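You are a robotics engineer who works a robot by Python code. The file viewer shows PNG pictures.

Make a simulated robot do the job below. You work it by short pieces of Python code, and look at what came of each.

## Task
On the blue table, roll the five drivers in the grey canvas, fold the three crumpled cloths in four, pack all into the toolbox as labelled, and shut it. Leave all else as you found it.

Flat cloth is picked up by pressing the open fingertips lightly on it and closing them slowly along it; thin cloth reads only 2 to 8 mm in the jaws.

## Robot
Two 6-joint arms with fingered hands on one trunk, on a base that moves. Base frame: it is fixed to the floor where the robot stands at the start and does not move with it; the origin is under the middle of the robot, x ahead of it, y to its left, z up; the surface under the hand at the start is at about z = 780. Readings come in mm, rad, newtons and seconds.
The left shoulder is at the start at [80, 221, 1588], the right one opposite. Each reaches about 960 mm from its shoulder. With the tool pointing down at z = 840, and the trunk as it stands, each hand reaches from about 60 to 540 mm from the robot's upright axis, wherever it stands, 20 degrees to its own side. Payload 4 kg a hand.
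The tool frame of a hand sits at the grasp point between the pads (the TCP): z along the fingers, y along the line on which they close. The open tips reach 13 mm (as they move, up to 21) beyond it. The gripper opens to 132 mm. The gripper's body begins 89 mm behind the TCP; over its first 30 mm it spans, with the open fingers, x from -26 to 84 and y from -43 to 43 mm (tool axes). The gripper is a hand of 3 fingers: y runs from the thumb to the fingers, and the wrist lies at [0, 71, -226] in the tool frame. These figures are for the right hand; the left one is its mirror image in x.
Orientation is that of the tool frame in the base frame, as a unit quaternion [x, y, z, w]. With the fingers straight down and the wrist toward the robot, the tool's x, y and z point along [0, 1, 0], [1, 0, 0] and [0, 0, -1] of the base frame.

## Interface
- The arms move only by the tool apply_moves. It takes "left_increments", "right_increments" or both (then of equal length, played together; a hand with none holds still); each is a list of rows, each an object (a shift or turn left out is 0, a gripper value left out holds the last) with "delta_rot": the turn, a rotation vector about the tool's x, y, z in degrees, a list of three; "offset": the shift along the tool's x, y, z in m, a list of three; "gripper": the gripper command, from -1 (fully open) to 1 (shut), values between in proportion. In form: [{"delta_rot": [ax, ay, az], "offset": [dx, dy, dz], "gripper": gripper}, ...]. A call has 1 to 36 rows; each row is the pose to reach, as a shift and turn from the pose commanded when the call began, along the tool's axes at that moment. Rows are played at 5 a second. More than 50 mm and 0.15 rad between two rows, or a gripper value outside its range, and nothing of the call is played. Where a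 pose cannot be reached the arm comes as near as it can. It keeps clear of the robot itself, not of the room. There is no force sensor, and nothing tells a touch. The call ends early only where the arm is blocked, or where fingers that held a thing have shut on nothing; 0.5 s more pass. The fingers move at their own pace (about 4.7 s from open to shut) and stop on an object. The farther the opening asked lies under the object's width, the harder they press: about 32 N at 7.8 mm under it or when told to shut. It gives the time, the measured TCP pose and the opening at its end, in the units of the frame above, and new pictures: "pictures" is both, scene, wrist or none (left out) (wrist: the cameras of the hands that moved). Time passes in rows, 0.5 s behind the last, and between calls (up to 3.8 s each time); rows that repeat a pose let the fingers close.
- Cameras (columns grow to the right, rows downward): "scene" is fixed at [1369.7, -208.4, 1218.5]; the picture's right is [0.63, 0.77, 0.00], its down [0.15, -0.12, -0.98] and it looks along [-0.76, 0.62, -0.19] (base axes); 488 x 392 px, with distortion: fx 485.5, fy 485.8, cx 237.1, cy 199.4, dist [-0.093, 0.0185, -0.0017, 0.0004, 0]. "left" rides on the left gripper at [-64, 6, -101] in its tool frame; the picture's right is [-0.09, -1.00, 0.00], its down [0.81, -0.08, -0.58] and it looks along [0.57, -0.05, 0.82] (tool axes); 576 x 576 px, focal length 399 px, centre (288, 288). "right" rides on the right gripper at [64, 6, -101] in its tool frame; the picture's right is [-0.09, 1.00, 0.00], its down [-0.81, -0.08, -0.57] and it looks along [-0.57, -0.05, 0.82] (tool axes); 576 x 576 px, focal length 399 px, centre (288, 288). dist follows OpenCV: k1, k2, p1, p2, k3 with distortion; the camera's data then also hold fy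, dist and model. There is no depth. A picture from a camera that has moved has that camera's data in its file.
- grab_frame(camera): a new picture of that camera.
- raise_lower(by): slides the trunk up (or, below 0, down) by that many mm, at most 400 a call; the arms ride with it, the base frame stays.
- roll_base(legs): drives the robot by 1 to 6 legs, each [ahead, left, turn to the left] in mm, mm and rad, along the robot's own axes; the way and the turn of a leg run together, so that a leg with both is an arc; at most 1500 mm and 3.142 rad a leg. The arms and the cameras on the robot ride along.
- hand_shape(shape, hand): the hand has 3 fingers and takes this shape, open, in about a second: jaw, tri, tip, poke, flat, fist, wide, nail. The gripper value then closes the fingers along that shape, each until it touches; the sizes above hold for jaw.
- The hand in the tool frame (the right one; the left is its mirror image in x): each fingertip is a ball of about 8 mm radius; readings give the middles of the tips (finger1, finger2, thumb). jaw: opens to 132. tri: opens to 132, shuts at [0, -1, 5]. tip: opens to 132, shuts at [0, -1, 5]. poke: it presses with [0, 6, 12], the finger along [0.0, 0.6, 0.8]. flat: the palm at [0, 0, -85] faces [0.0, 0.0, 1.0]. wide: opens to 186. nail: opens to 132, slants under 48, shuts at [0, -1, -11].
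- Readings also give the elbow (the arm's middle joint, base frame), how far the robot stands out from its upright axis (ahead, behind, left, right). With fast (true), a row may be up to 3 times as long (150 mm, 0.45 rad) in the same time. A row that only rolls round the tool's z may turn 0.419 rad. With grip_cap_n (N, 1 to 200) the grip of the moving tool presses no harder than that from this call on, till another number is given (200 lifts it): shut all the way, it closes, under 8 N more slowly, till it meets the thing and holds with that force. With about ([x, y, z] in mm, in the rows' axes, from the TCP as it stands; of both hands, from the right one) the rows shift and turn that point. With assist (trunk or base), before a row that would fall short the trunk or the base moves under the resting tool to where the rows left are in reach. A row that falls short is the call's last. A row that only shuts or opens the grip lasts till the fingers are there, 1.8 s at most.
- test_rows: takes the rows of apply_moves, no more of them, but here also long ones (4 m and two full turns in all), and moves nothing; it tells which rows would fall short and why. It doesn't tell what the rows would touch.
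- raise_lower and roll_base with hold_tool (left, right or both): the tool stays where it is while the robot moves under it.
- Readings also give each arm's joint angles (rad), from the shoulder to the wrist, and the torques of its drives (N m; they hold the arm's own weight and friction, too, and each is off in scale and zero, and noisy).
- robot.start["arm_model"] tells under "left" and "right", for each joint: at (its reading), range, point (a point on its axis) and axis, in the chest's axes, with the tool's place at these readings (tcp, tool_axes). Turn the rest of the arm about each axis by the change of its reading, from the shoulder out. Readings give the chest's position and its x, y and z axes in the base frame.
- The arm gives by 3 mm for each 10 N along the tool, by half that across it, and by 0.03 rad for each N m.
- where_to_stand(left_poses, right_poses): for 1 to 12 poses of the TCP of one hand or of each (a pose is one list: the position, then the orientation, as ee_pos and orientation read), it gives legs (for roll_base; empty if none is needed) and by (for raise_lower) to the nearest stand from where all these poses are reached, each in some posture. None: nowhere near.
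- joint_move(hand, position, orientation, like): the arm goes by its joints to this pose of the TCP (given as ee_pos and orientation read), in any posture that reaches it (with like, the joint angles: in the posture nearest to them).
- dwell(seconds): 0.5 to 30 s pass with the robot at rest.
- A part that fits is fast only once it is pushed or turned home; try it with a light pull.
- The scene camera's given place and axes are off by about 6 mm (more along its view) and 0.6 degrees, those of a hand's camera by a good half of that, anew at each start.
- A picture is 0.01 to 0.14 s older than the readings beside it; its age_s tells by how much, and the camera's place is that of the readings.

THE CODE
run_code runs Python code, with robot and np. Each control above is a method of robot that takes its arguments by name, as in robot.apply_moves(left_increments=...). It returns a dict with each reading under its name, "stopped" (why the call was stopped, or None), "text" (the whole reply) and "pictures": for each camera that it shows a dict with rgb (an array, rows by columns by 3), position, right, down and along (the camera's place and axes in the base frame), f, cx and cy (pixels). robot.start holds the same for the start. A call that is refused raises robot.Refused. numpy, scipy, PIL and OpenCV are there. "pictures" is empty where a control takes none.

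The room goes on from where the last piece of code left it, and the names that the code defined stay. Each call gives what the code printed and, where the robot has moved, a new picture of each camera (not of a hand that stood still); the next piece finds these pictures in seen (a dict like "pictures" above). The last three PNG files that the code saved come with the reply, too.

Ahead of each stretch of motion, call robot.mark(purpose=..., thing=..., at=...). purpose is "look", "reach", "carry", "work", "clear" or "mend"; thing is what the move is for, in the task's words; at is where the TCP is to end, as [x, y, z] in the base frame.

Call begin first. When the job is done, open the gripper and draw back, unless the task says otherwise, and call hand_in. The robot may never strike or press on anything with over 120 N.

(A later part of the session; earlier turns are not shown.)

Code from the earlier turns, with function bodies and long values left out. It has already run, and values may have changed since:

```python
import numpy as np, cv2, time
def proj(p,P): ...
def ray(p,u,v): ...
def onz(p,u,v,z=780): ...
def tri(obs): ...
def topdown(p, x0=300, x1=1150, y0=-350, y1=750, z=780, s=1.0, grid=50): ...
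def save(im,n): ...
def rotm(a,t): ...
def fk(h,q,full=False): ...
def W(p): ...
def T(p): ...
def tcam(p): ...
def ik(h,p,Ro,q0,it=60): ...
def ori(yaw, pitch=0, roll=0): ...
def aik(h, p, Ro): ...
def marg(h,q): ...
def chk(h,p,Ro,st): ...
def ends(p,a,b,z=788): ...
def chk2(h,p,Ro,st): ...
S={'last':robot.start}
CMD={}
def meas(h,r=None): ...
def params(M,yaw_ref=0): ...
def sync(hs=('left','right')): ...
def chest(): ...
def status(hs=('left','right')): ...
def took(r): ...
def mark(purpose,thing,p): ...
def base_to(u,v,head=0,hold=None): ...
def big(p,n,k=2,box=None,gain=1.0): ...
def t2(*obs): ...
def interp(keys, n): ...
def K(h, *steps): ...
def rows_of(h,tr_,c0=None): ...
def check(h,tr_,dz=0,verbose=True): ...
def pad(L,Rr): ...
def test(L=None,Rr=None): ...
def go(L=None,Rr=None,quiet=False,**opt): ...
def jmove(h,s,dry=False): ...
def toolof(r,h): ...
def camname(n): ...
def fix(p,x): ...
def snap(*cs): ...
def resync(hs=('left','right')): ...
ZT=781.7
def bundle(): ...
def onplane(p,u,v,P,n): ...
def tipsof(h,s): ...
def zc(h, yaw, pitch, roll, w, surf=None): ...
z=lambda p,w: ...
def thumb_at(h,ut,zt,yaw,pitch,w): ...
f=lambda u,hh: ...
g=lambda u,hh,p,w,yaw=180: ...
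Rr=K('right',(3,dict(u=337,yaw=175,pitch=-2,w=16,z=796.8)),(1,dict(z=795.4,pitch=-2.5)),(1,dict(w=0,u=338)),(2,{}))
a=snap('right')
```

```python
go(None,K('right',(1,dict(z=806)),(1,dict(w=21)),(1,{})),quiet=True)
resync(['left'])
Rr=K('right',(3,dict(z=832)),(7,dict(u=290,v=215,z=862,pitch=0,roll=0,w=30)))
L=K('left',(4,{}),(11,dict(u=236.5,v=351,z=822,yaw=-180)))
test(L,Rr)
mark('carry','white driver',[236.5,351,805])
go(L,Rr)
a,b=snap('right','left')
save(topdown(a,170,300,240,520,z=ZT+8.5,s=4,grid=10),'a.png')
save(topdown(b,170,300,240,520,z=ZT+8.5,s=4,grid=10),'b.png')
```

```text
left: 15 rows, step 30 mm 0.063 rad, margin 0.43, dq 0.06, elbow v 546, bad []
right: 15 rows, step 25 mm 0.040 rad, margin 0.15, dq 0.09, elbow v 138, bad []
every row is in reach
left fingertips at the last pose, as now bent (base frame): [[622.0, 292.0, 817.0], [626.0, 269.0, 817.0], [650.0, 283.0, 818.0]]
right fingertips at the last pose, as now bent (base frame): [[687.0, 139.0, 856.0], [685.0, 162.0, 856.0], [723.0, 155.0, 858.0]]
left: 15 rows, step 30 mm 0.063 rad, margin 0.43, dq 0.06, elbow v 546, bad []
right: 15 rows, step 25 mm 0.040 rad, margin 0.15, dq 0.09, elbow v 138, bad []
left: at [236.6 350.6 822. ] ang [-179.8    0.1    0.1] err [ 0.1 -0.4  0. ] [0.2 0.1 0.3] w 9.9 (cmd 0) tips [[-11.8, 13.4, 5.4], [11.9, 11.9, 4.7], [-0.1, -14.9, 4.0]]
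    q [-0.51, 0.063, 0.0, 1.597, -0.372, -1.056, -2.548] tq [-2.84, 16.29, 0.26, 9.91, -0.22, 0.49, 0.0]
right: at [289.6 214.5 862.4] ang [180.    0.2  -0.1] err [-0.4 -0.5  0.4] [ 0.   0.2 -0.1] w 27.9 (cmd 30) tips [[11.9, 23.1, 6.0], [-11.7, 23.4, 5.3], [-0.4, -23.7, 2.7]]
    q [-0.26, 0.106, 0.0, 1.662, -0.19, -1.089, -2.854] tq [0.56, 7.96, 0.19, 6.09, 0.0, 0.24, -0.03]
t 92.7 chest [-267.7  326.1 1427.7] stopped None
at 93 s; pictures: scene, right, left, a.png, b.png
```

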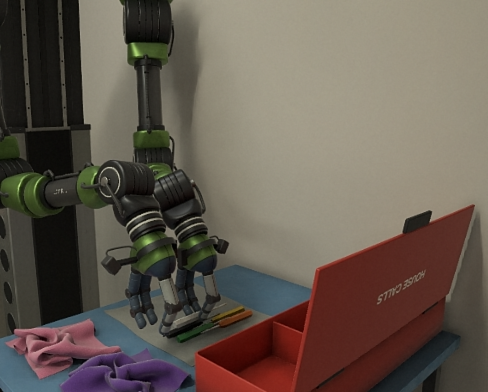

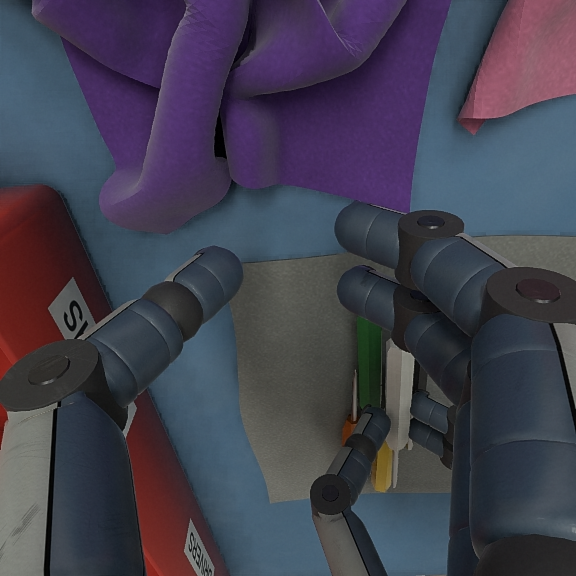

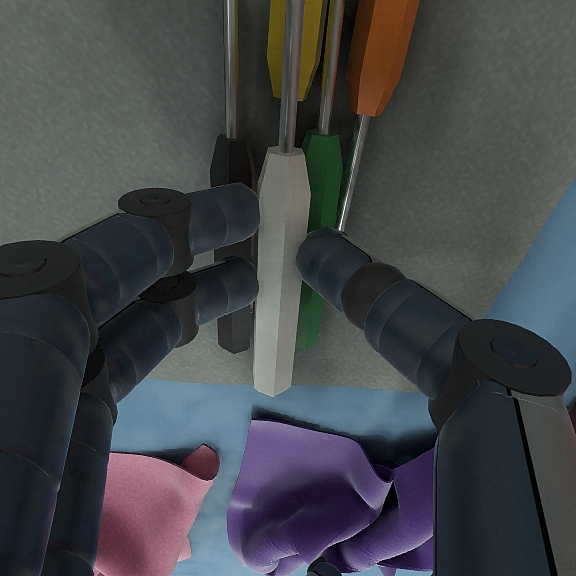

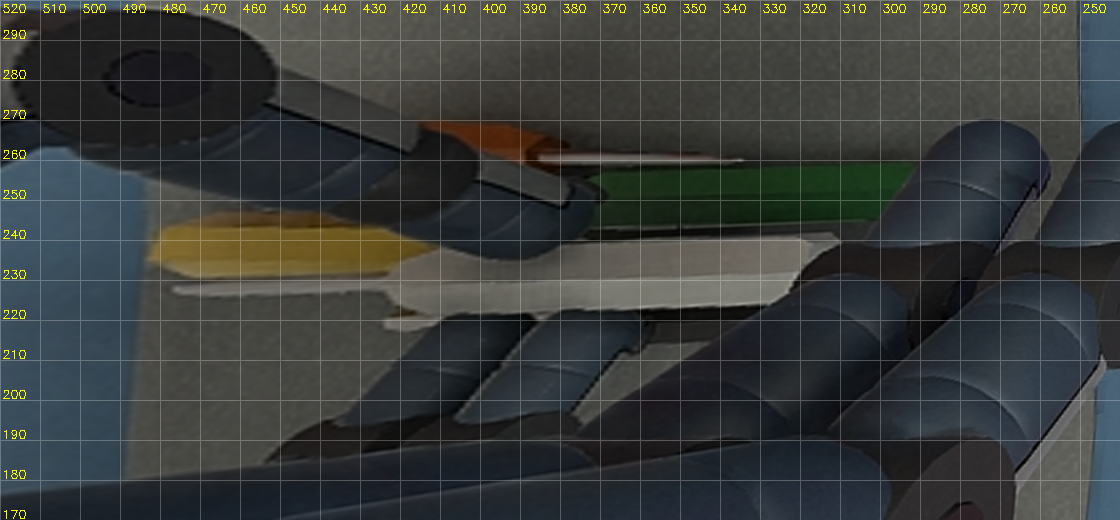

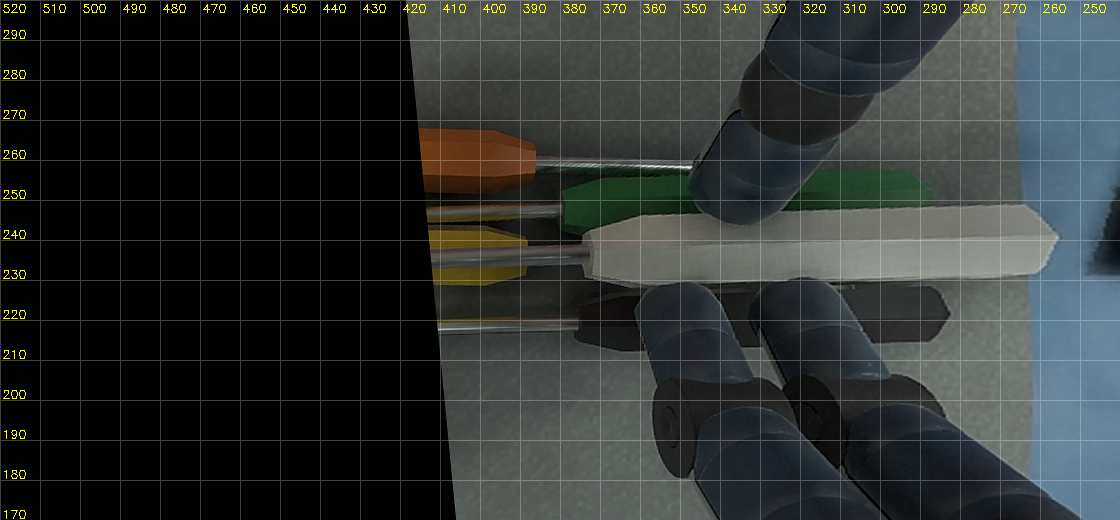

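```python
resync(['left'])
go(K('left',(4,dict(u=238,v=350,z=809.3,yaw=-181.3)),(1,dict(w=21)),(1,{})),None)
mark('reach','canvas',[321,440,795])
L=K('left',(3,dict(z=832)),(6,dict(u=316,v=445,z=835,yaw=-180,roll=-6,w=36)))
go(L,None)
a,b,c=snap('right','left','scene')
save(topdown(a,170,350,240,520,z=ZT+8.5,s=4,grid=10),'a.png')
save(topdown(b,170,350,240,520,z=ZT+8.5,s=4,grid=10),'b.png')
```

```text
left: 6 rows, step 4 mm 0.008 rad, margin 0.43, dq 0.01, elbow v 515, bad []
left: at [237.8 350.1 809.2] ang [-181.2    0.1   -0.2] err [-0.2  0.1 -0.1] [ 0.1  0.1 -0. ] w 19.4 (cmd 21) tips [[-12.5, 17.5, 5.1], [11.4, 17.9, 5.0], [0.6, -19.6, 4.4]]
    q [-0.503, 0.065, 0.0, 1.559, -0.358, -1.007, -2.564] tq [-2.54, 15.52, 0.18, 9.91, -0.34, 0.36, 0.02]
t 94.5 chest [-267.7  326.2 1427.7] stopped None
left: 9 rows, step 29 mm 0.024 rad, margin 0.09, dq 0.07, elbow v 528, bad []
left: at [316.8 445.4 834.7] ang [-180.     0.1   -6.1] err [ 0.8  0.4 -0.3] [ 0.   0.1 -0.1] w 35.4 (cmd 36) tips [[-11.5, 24.9, 5.1], [12.1, 25.9, 4.6], [0.5, -27.1, 4.1]]
    q [-0.18, 0.161, 0.0, 1.511, -0.044, -0.965, -2.909] tq [-2.08, 17.64, 0.29, 10.13, -0.02, 0.52, 0.1]
t 96.8 chest [-267.3  326.6 1427.7] stopped None
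at 97 s; pictures: scene, left, a.png, b.png
```

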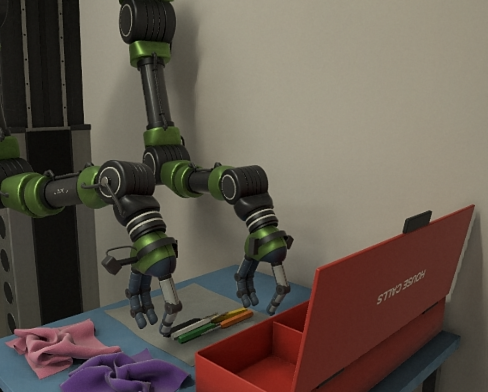

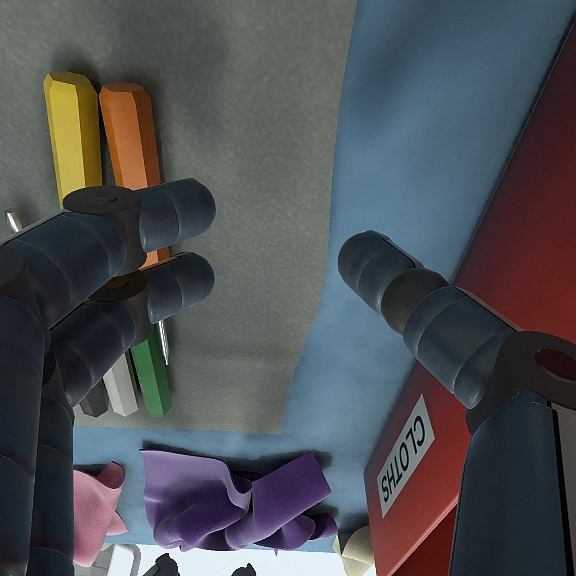

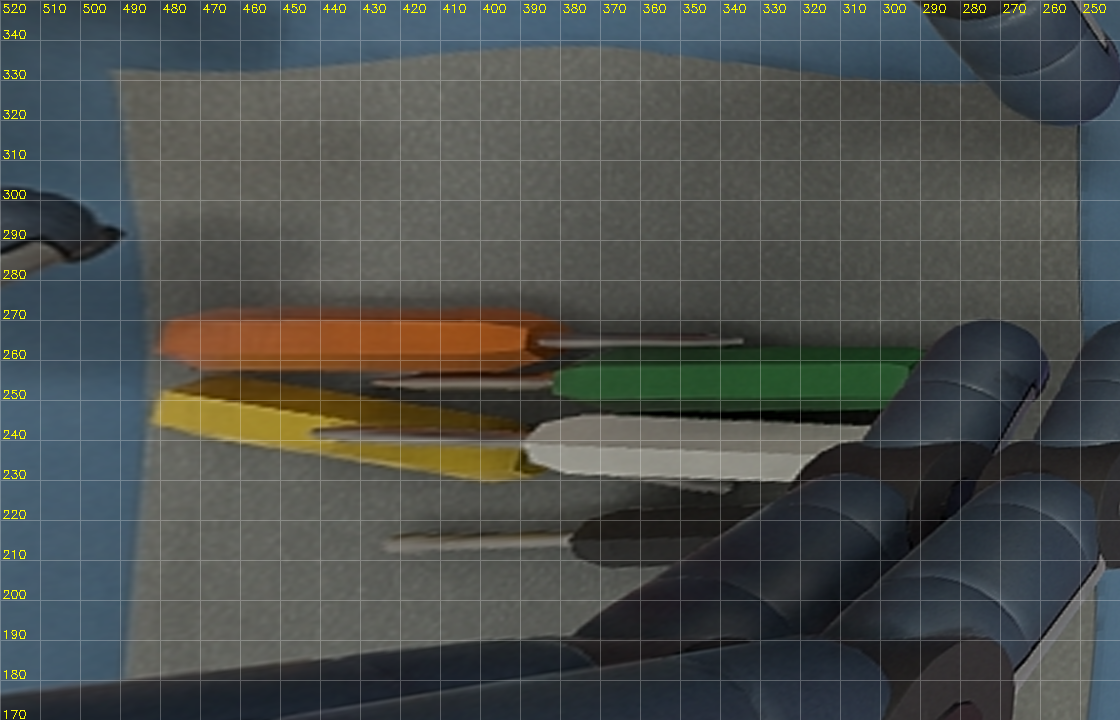

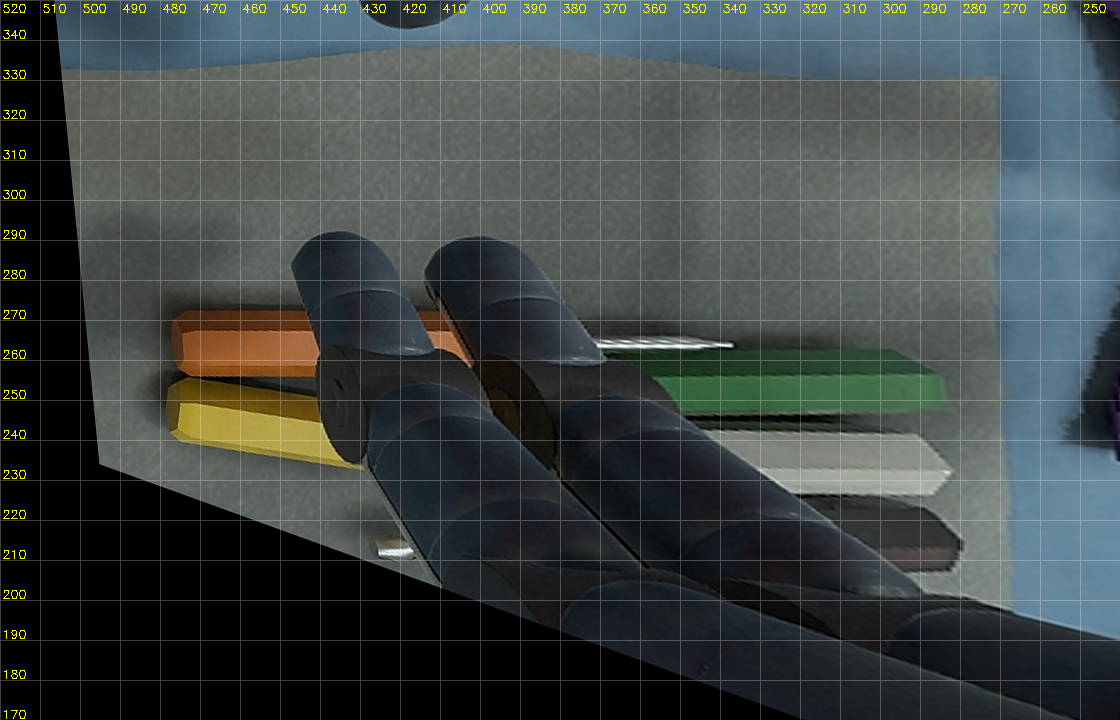

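```python
resync()
zp=zc('left',-180,-1.5,0,34)+1.0
print(zp)
L=K('left',(5,dict(u=305,v=449,z=812,roll=0,pitch=-1.5,w=34)),(4,dict(z=zp-1.8)))
Rr=K('right',(6,dict(u=302.5,v=313,z=814,roll=0,pitch=-1.5,w=34)),(3,dict(z=zp-1.8)))
test(L,Rr)
mark('reach','canvas',[303,313,794])
go(L,Rr)
a,b,c=snap('right','left','scene')
```

```text
795.2661757492555
left: 9 rows, step 6 mm 0.029 rad, margin 0.09, dq 0.03, elbow v 528, bad []
right: 9 rows, step 24 mm 0.006 rad, margin 0.18, dq 0.07, elbow v 165, bad []
every row is in reach
left fingertips at the last pose, as now bent (base frame): [[665.0, 396.0, 789.0], [668.0, 372.0, 789.0], [719.0, 390.0, 789.0]]
right fingertips at the last pose, as now bent (base frame): [[684.0, 237.0, 788.0], [682.0, 261.0, 788.0], [730.0, 254.0, 789.0]]
left: 9 rows, step 6 mm 0.029 rad, margin 0.09, dq 0.03, elbow v 528, bad []
right: 9 rows, step 24 mm 0.006 rad, margin 0.18, dq 0.07, elbow v 165, bad []
left: at [304.3 448.8 795.9] ang [-179.8   -1.5   -0.1] err [-0.7 -0.2  2.4] [ 0.2  0.  -0.1] w 34.2 (cmd 34) tips [[-11.5, 24.9, 5.1], [11.5, 25.2, 5.2], [-0.8, -26.6, 3.9]]
    q [-0.229, 0.164, 0.0, 1.401, -0.178, -0.913, -2.85] tq [-2.57, 14.42, 0.38, 7.38, -0.11, 0.09, 0.06]
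right: at [303.3 313.  795.4] ang [180.   -0.9   0.1] err [0.8 0.  1.9] [0.  0.6 0.1] w 31.3 (cmd 34) tips [[11.6, 23.6, 5.9], [-11.7, 24.0, 5.7], [-0.2, -24.8, 4.1]]
    q [-0.45, 0.258, 0.0, 1.272, -0.351, -0.927, -2.566] tq [-0.64, 9.38, -0.2, 3.73, 0.19, 0.03, -0.07]
t 99.0 chest [-268.4  326.7 1427.9] stopped None
at 100 s; pictures: scene, right, left
```

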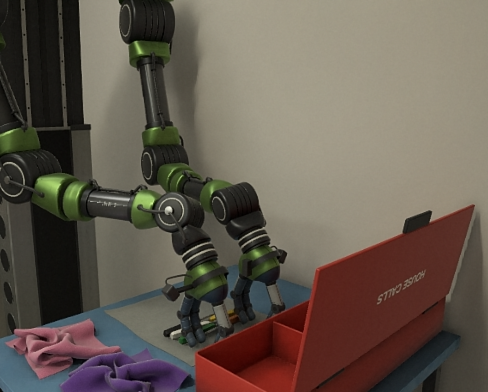

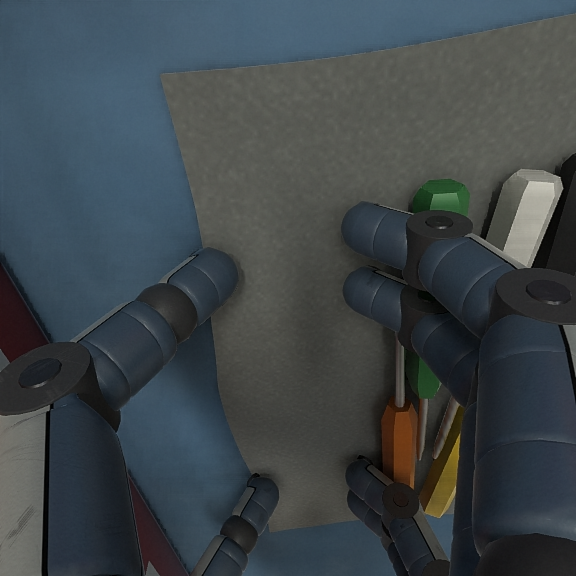

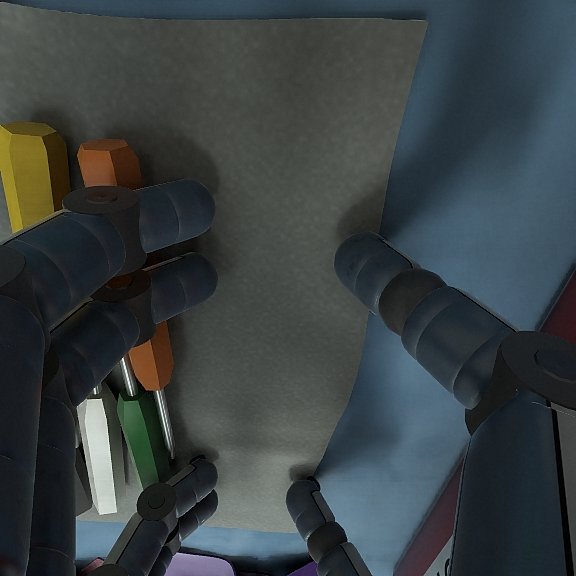

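```python
L=K('left',(8,dict(du=-15,w=4,z=794.3,pitch=-3)),(2,dict(du=-3,w=0)),(2,{}))
Rr=K('right',(8,dict(du=-15,w=4,z=794.1,pitch=-3)),(2,dict(du=-3,w=0)),(2,{}))
go(L,Rr,grip_cap_n=25)
a,b,c=snap('right','left','scene')
```

```text
left: 12 rows, step 2 mm 0.005 rad, margin 0.14, dq 0.01, elbow v 526, bad []
right: 12 rows, step 2 mm 0.005 rad, margin 0.43, dq 0.01, elbow v 165, bad []
left: at [286.2 448.9 794.7] ang [-179.8   -3.     0.2] err [-0.8 -0.1  0.4] [0.2 0.  0.2] w 10.9 (cmd 0) tips [[-12.5, 6.2, 2.3], [12.7, 7.5, 2.3], [-0.4, -5.4, -1.1]]
    q [-0.239, 0.129, 0.0, 1.449, -0.183, -0.951, -2.845] tq [-2.28, 16.56, 0.3, 9.81, -0.19, 0.15, -0.07]
right: at [285.1 313.  794. ] ang [180.1  -2.8   0.1] err [ 0.6  0.  -0.1] [0.1 0.2 0.1] w 7.5 (cmd 0) tips [[11.7, 6.5, 2.9], [-11.4, 7.2, 3.1], [-0.4, -6.5, 0.8]]
    q [-0.463, 0.227, 0.0, 1.318, -0.333, -0.97, -2.571] tq [0.61, 9.33, -0.1, 6.12, -0.17, 0.14, -0.05]
t 102.1 chest [-267.4  326.9 1427.7] stopped None
at 102 s; pictures: scene, right, left
```

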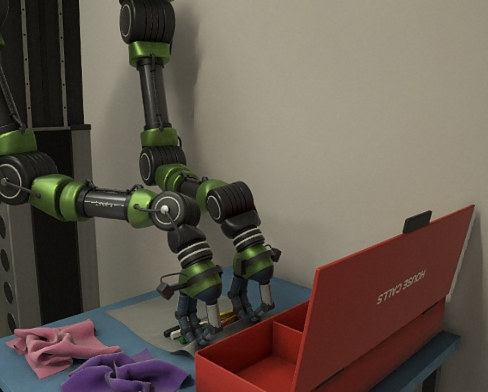

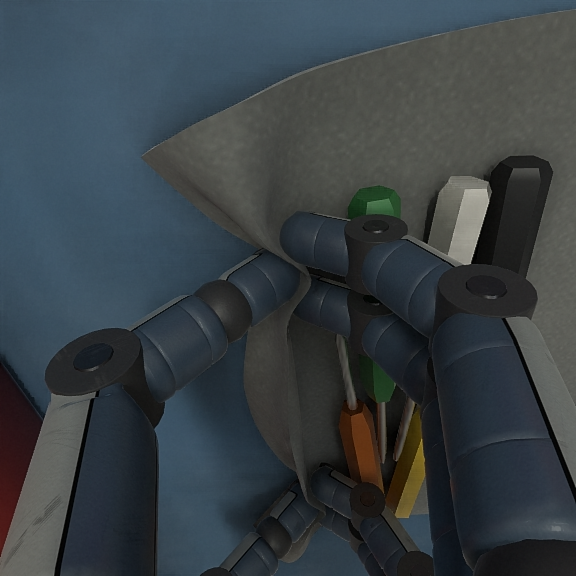

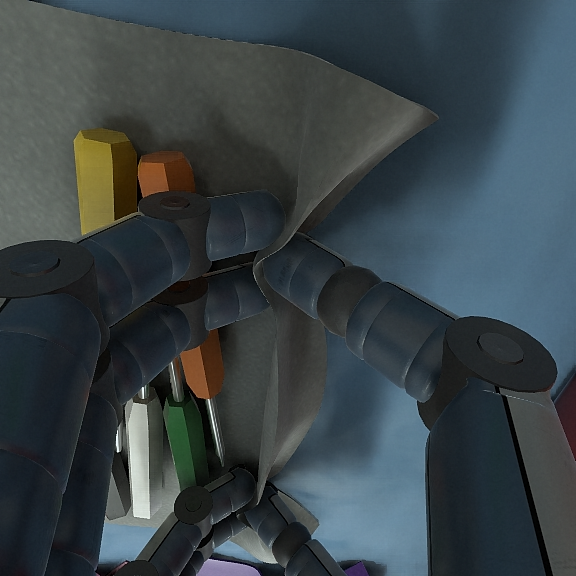

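```python
status()
print({h:CMD[h] for h in CMD})
a,b,c=snap('right','left','scene')
big(a,'a.png',2,gain=1.4);big(b,'b.png',2,gain=1.3);big(c,'c.png',6,(100,260,300,385),gain=1.3)
```

```text
left: at [286.2 448.9 794.7] ang [-179.8   -3.     0.2] err [-0.8 -0.1  0.4] [0.2 0.  0.2] w 10.9 (cmd 0) tips [[-12.5, 6.2, 2.3], [12.7, 7.5, 2.3], [-0.4, -5.4, -1.1]]
    q [-0.239, 0.129, 0.0, 1.449, -0.183, -0.951, -2.845] tq [-2.28, 16.56, 0.3, 9.81, -0.19, 0.15, -0.07]
right: at [285.1 313.  794. ] ang [180.1  -2.8   0.1] err [ 0.6  0.  -0.1] [0.1 0.2 0.1] w 7.5 (cmd 0) tips [[11.7, 6.5, 2.9], [-11.4, 7.2, 3.1], [-0.4, -6.5, 0.8]]
    q [-0.463, 0.227, 0.0, 1.318, -0.333, -0.97, -2.571] tq [0.61, 9.33, -0.1, 6.12, -0.17, 0.14, -0.05]
t 102.1 chest [-267.4  326.9 1427.7] stopped None
{'left': array([ 287. ,  449. ,  794.3, -180. ,   -3. ,    0. ,    0. ]), 'right': array([284.5, 313. , 794.1, 180. ,  -3. ,   0. ,   0. ])}
at 102 s; pictures: a.png, b.png, c.png
```

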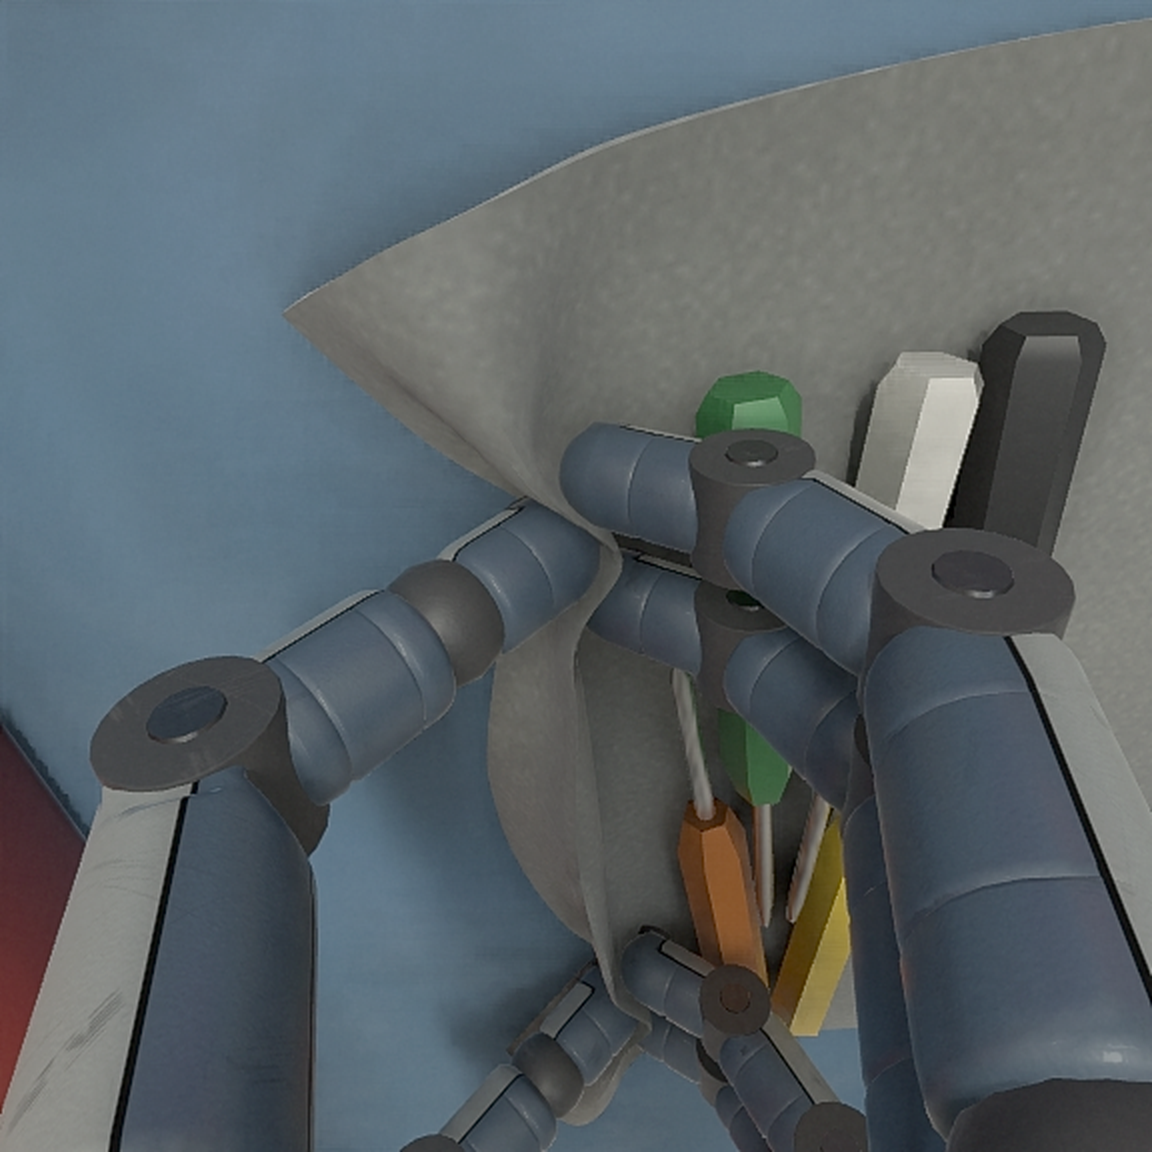

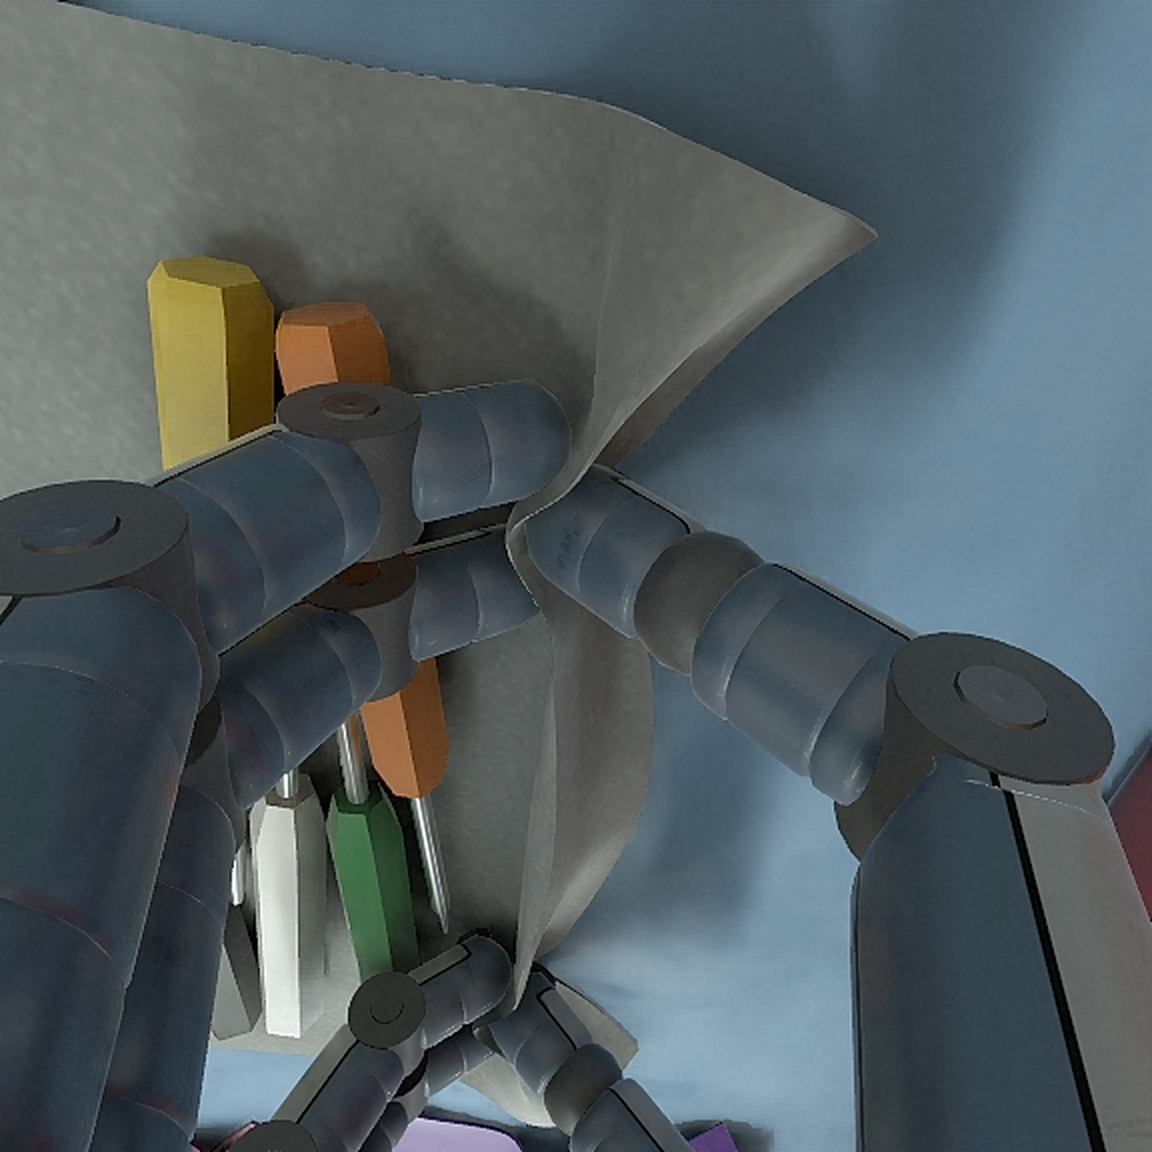

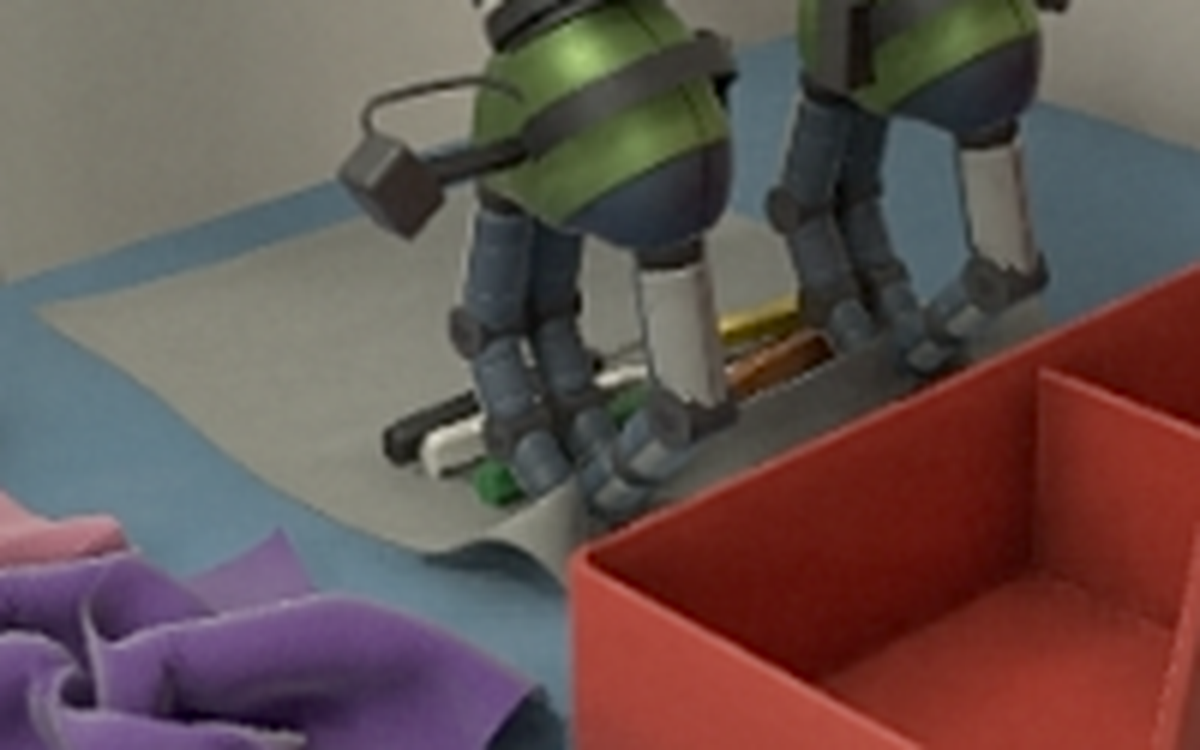

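```python
steps=[(3,dict(u=283,z=ZT+26,pitch=4)),(4,dict(u=269,z=ZT+37,pitch=15)),(4,dict(u=250,z=ZT+39,pitch=25)),(4,dict(u=230,z=ZT+36,pitch=33))]
L=K('left',*steps);Rr=K('right',*steps)
test(L,Rr)
mark('work','canvas',[230,313,ZT+36])
go(L,Rr)
def look3(gain=1.35,box=(90,240,300,385)):
    a,b,c=snap('right','left','scene')
    big(a,'a.png',1.7,gain=gain);big(b,'b.png',1.7,gain=gain);big(c,'c.png',5,box,gain=gain);return a,b,c
a,b,c=look3()
```

```text
left: 15 rows, step 6 mm 0.049 rad, margin 0.15, dq 0.15, elbow v 574, bad []
right: 15 rows, step 6 mm 0.049 rad, margin 0.45, dq 0.10, elbow v 159, bad []
every row is in reach
left fingertips at the last pose, as now bent (base frame): [[613.0, 390.0, 813.0], [615.0, 366.0, 812.0], [622.0, 379.0, 821.0]]
right fingertips at the last pose, as now bent (base frame): [[632.0, 231.0, 812.0], [628.0, 255.0, 811.0], [639.0, 244.0, 821.0]]
left: 15 rows, step 6 mm 0.049 rad, margin 0.15, dq 0.15, elbow v 574, bad []
right: 15 rows, step 6 mm 0.049 rad, margin 0.45, dq 0.10, elbow v 159, bad []
left: at [229.5 448.7 818.3] ang [-179.8   33.1    0.4] err [-0.5 -0.3  0.6] [0.2 0.1 0.4] w 9.7 (cmd 0) tips [[-12.5, 6.2, 2.3], [12.0, 7.5, 2.9], [-0.1, -5.2, -0.4]]
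    q [-0.401, -0.3, 0.0, 1.719, -1.185, -0.417, -1.869] tq [-2.61, 5.99, 0.22, 9.66, -0.5, 0.0, 0.05]
right: at [230.5 313.5 817.6] ang [180.1  33.3   0.1] err [ 0.5  0.5 -0.1] [0.1 0.3 0.1] w 7.5 (cmd 0) tips [[11.7, 6.5, 2.9], [-11.4, 7.2, 3.1], [-0.4, -6.5, 0.8]]
    q [-0.717, -0.152, 0.0, 1.587, -1.285, -0.716, -1.698] tq [-0.62, 4.72, -0.49, 5.7, -0.33, -0.16, 0.0]
t 105.7 chest [-269.4  326.8 1427.7] stopped None
at 106 s; pictures: scene, right, left, a.png, b.png, c.png
```

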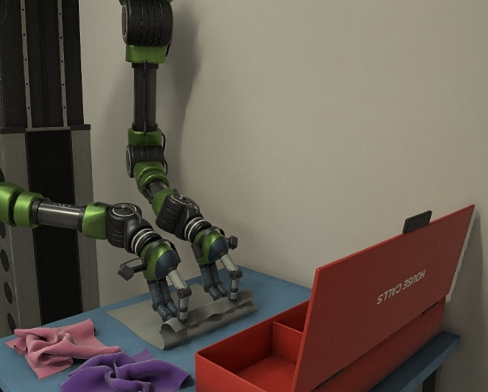

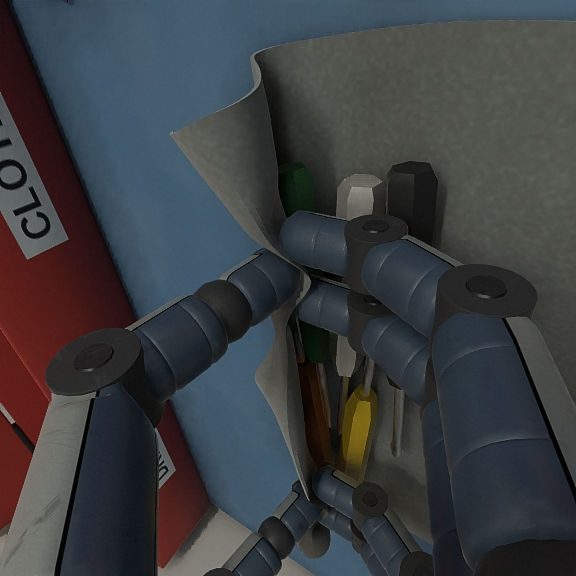

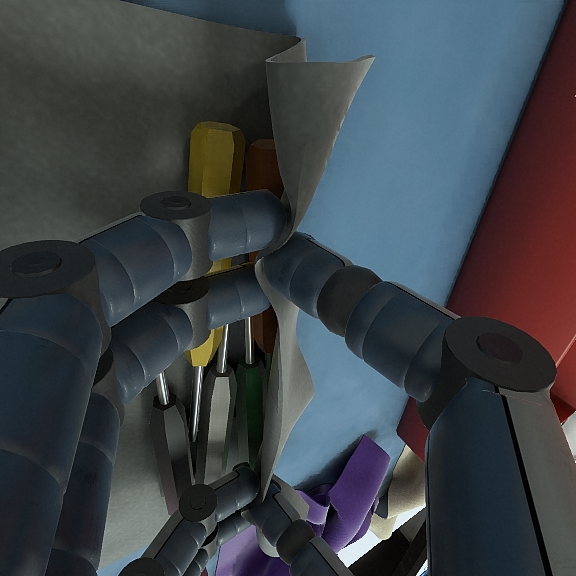

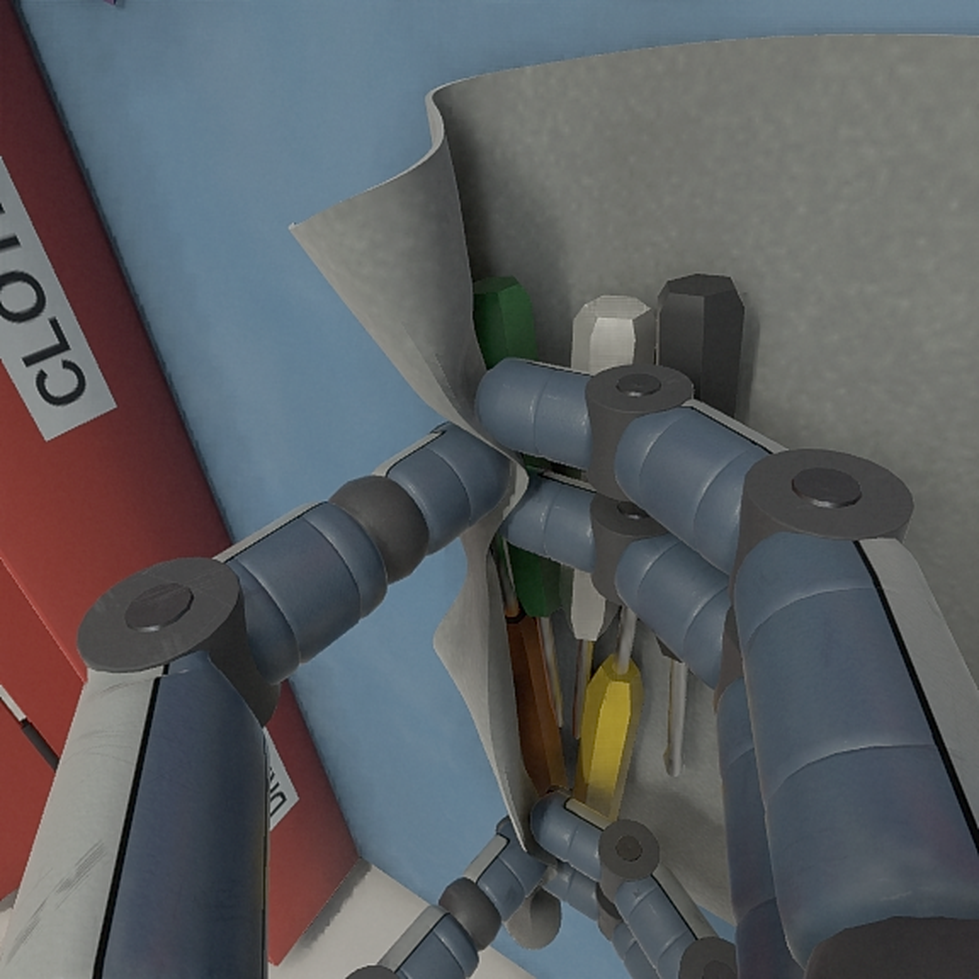

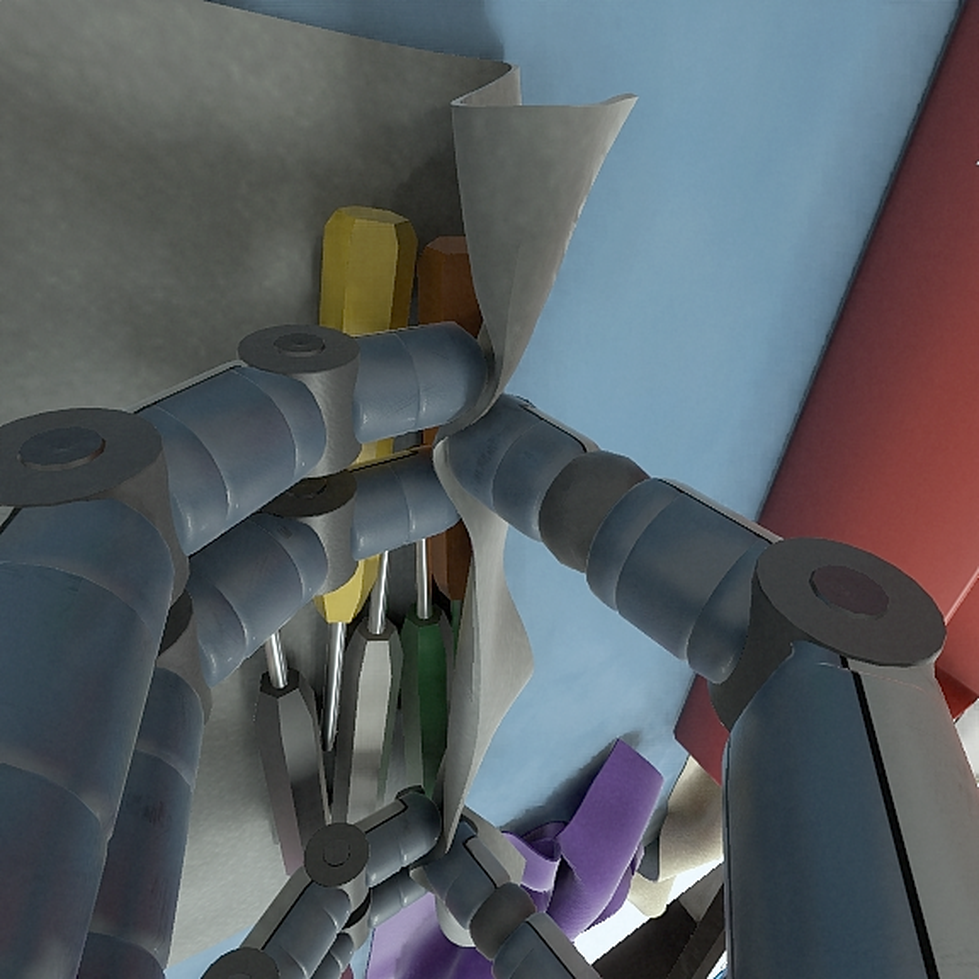

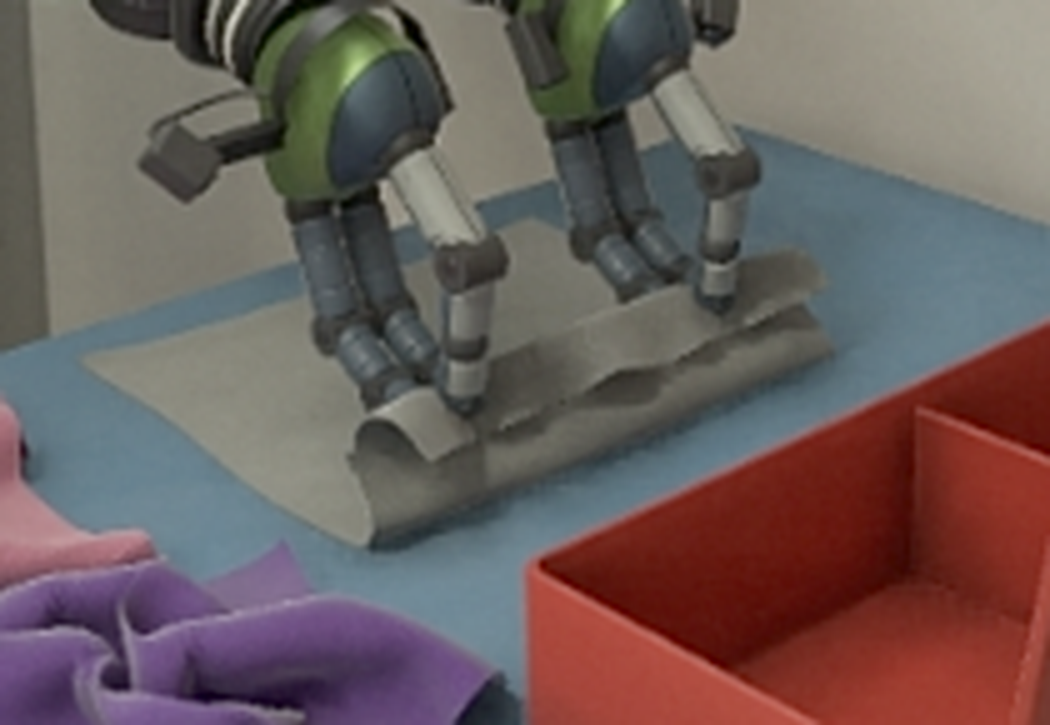

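```python
save(np.vstack([topdown(a,150,300,240,520,z=ZT+8.3,s=4,grid=10),topdown(b,150,300,240,520,z=ZT+8.3,s=4,grid=10)]),'a.png')
def prof(p,pts,v,k=1.0):
    return [(onplane(p,x/k,y/k,np.array([0,v,0.]),np.array([0,1.,0]))-[0,0,ZT])[[0,2]].round(0).tolist() for x,y in pts]
print('right end',prof(a,[(700,42),(440,88),(428,100),(438,140),(400,178),(290,227)],257,1.7))
print('left end',prof(b,[(400,45),(515,64),(505,80),(453,104),(560,108),(636,96)],504,1.7))
print('scene right end',prof(c,[(90+x/5,240+y/5) for x,y in((300,520),(370,547),(365,505),(352,455),(372,422),(410,435),(435,460))],257))
```

```text
right end [[242.0, -92.0], [267.0, -9.0], [255.0, 10.0], [224.0, 49.0], [215.0, 68.0], [212.0, 84.0]]
left end [[220.0, 25.0], [222.0, 47.0], [206.0, 69.0], [192.0, 85.0], [199.0, 85.0], [213.0, 76.0]]
scene right end [[209.0, -4.0], [253.0, 2.0], [251.0, 18.0], [244.0, 35.0], [257.0, 52.0], [280.0, 55.0], [293.0, 50.0]]
at 106 s; pictures: a.png
```

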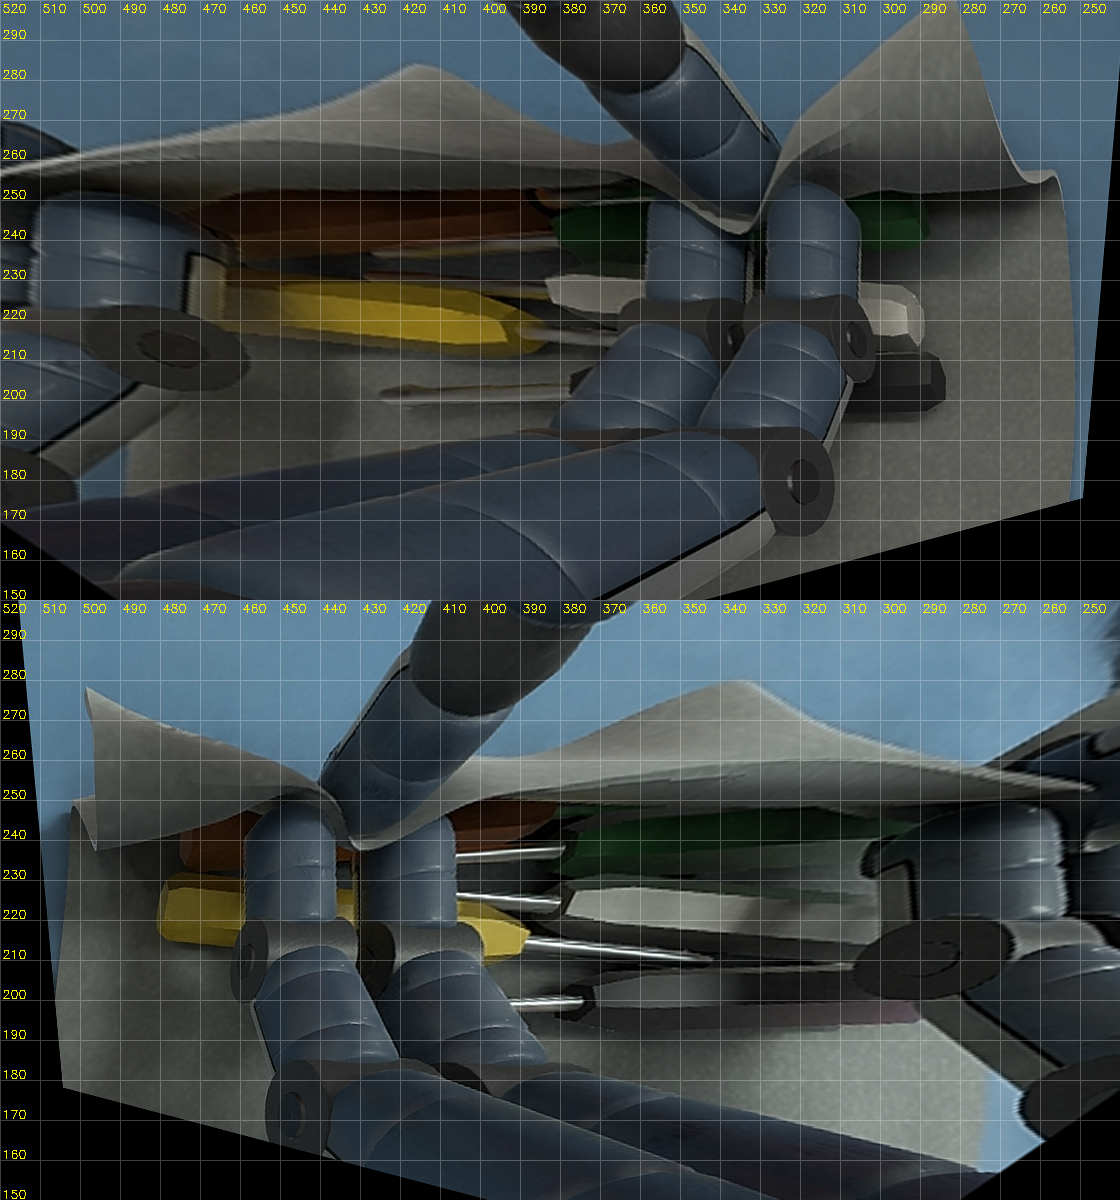

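```python
def pair(h,F,Tm,yaw=None):
    # fingers' tip centre F=(u,h) and thumb tip centre Tm=(u,h) above the table -> TCP pose (thumb on the far side)
    F=np.array(F,float);Tm=np.array(Tm,float);d=Tm-F;D=np.linalg.norm(d);w=max(D-16.2,0)
    p=np.degrees(np.arctan2(d[1],d[0])-np.arctan2(1.0,D));yaw=(180 if h=='right' else -180) if yaw is None else yaw
    t=tipsof(h,np.array([0,0,0,yaw,p,0,w],float))[:2].mean(0)
    return dict(u=F[0]-t[0],z=ZT+F[1]-t[2],pitch=p,w=w)
def tipsnow(h):
    t,M=meas(h);P=t+np.array(S['last'][h+'_fingertips'])@M.T-[0,0,ZT];return P.round(1).tolist()
print(tipsnow('right'),tipsnow('left'))
Rr=K('right',(4,pair('right',(216,31),(246,49))),(7,pair('right',(200,32),(270,48))))
mark('work','canvas',Rr[-1])
go(None,Rr)
a,b,c=look3()
```

```text
[[226.7, 301.8, 29.9], [226.2, 324.9, 29.4], [236.4, 313.9, 38.8]] [[225.5, 461.2, 31.3], [224.9, 436.7, 30.0], [233.7, 448.8, 39.8]]
right: 11 rows, step 3 mm 0.055 rad, margin 0.65, dq 0.10, elbow v 122, bad []
right: at [234.1 313.8 826. ] ang [180.1  12.2   0.2] err [0.5 0.8 0.1] [0.1 0.1 0.2] w 54.1 (cmd 56) tips [[11.7, 35.1, 5.0], [-12.2, 35.2, 6.0], [-0.3, -36.9, 3.6]]
    q [-0.593, -0.031, 0.0, 1.656, -0.599, -0.897, -2.347] tq [0.53, 7.15, -0.29, 5.87, -0.21, 0.19, -0.08]
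t 108.5 chest [-268.7  327.  1427.7] stopped None
at 109 s; pictures: scene, right, a.png, b.png, c.png
```

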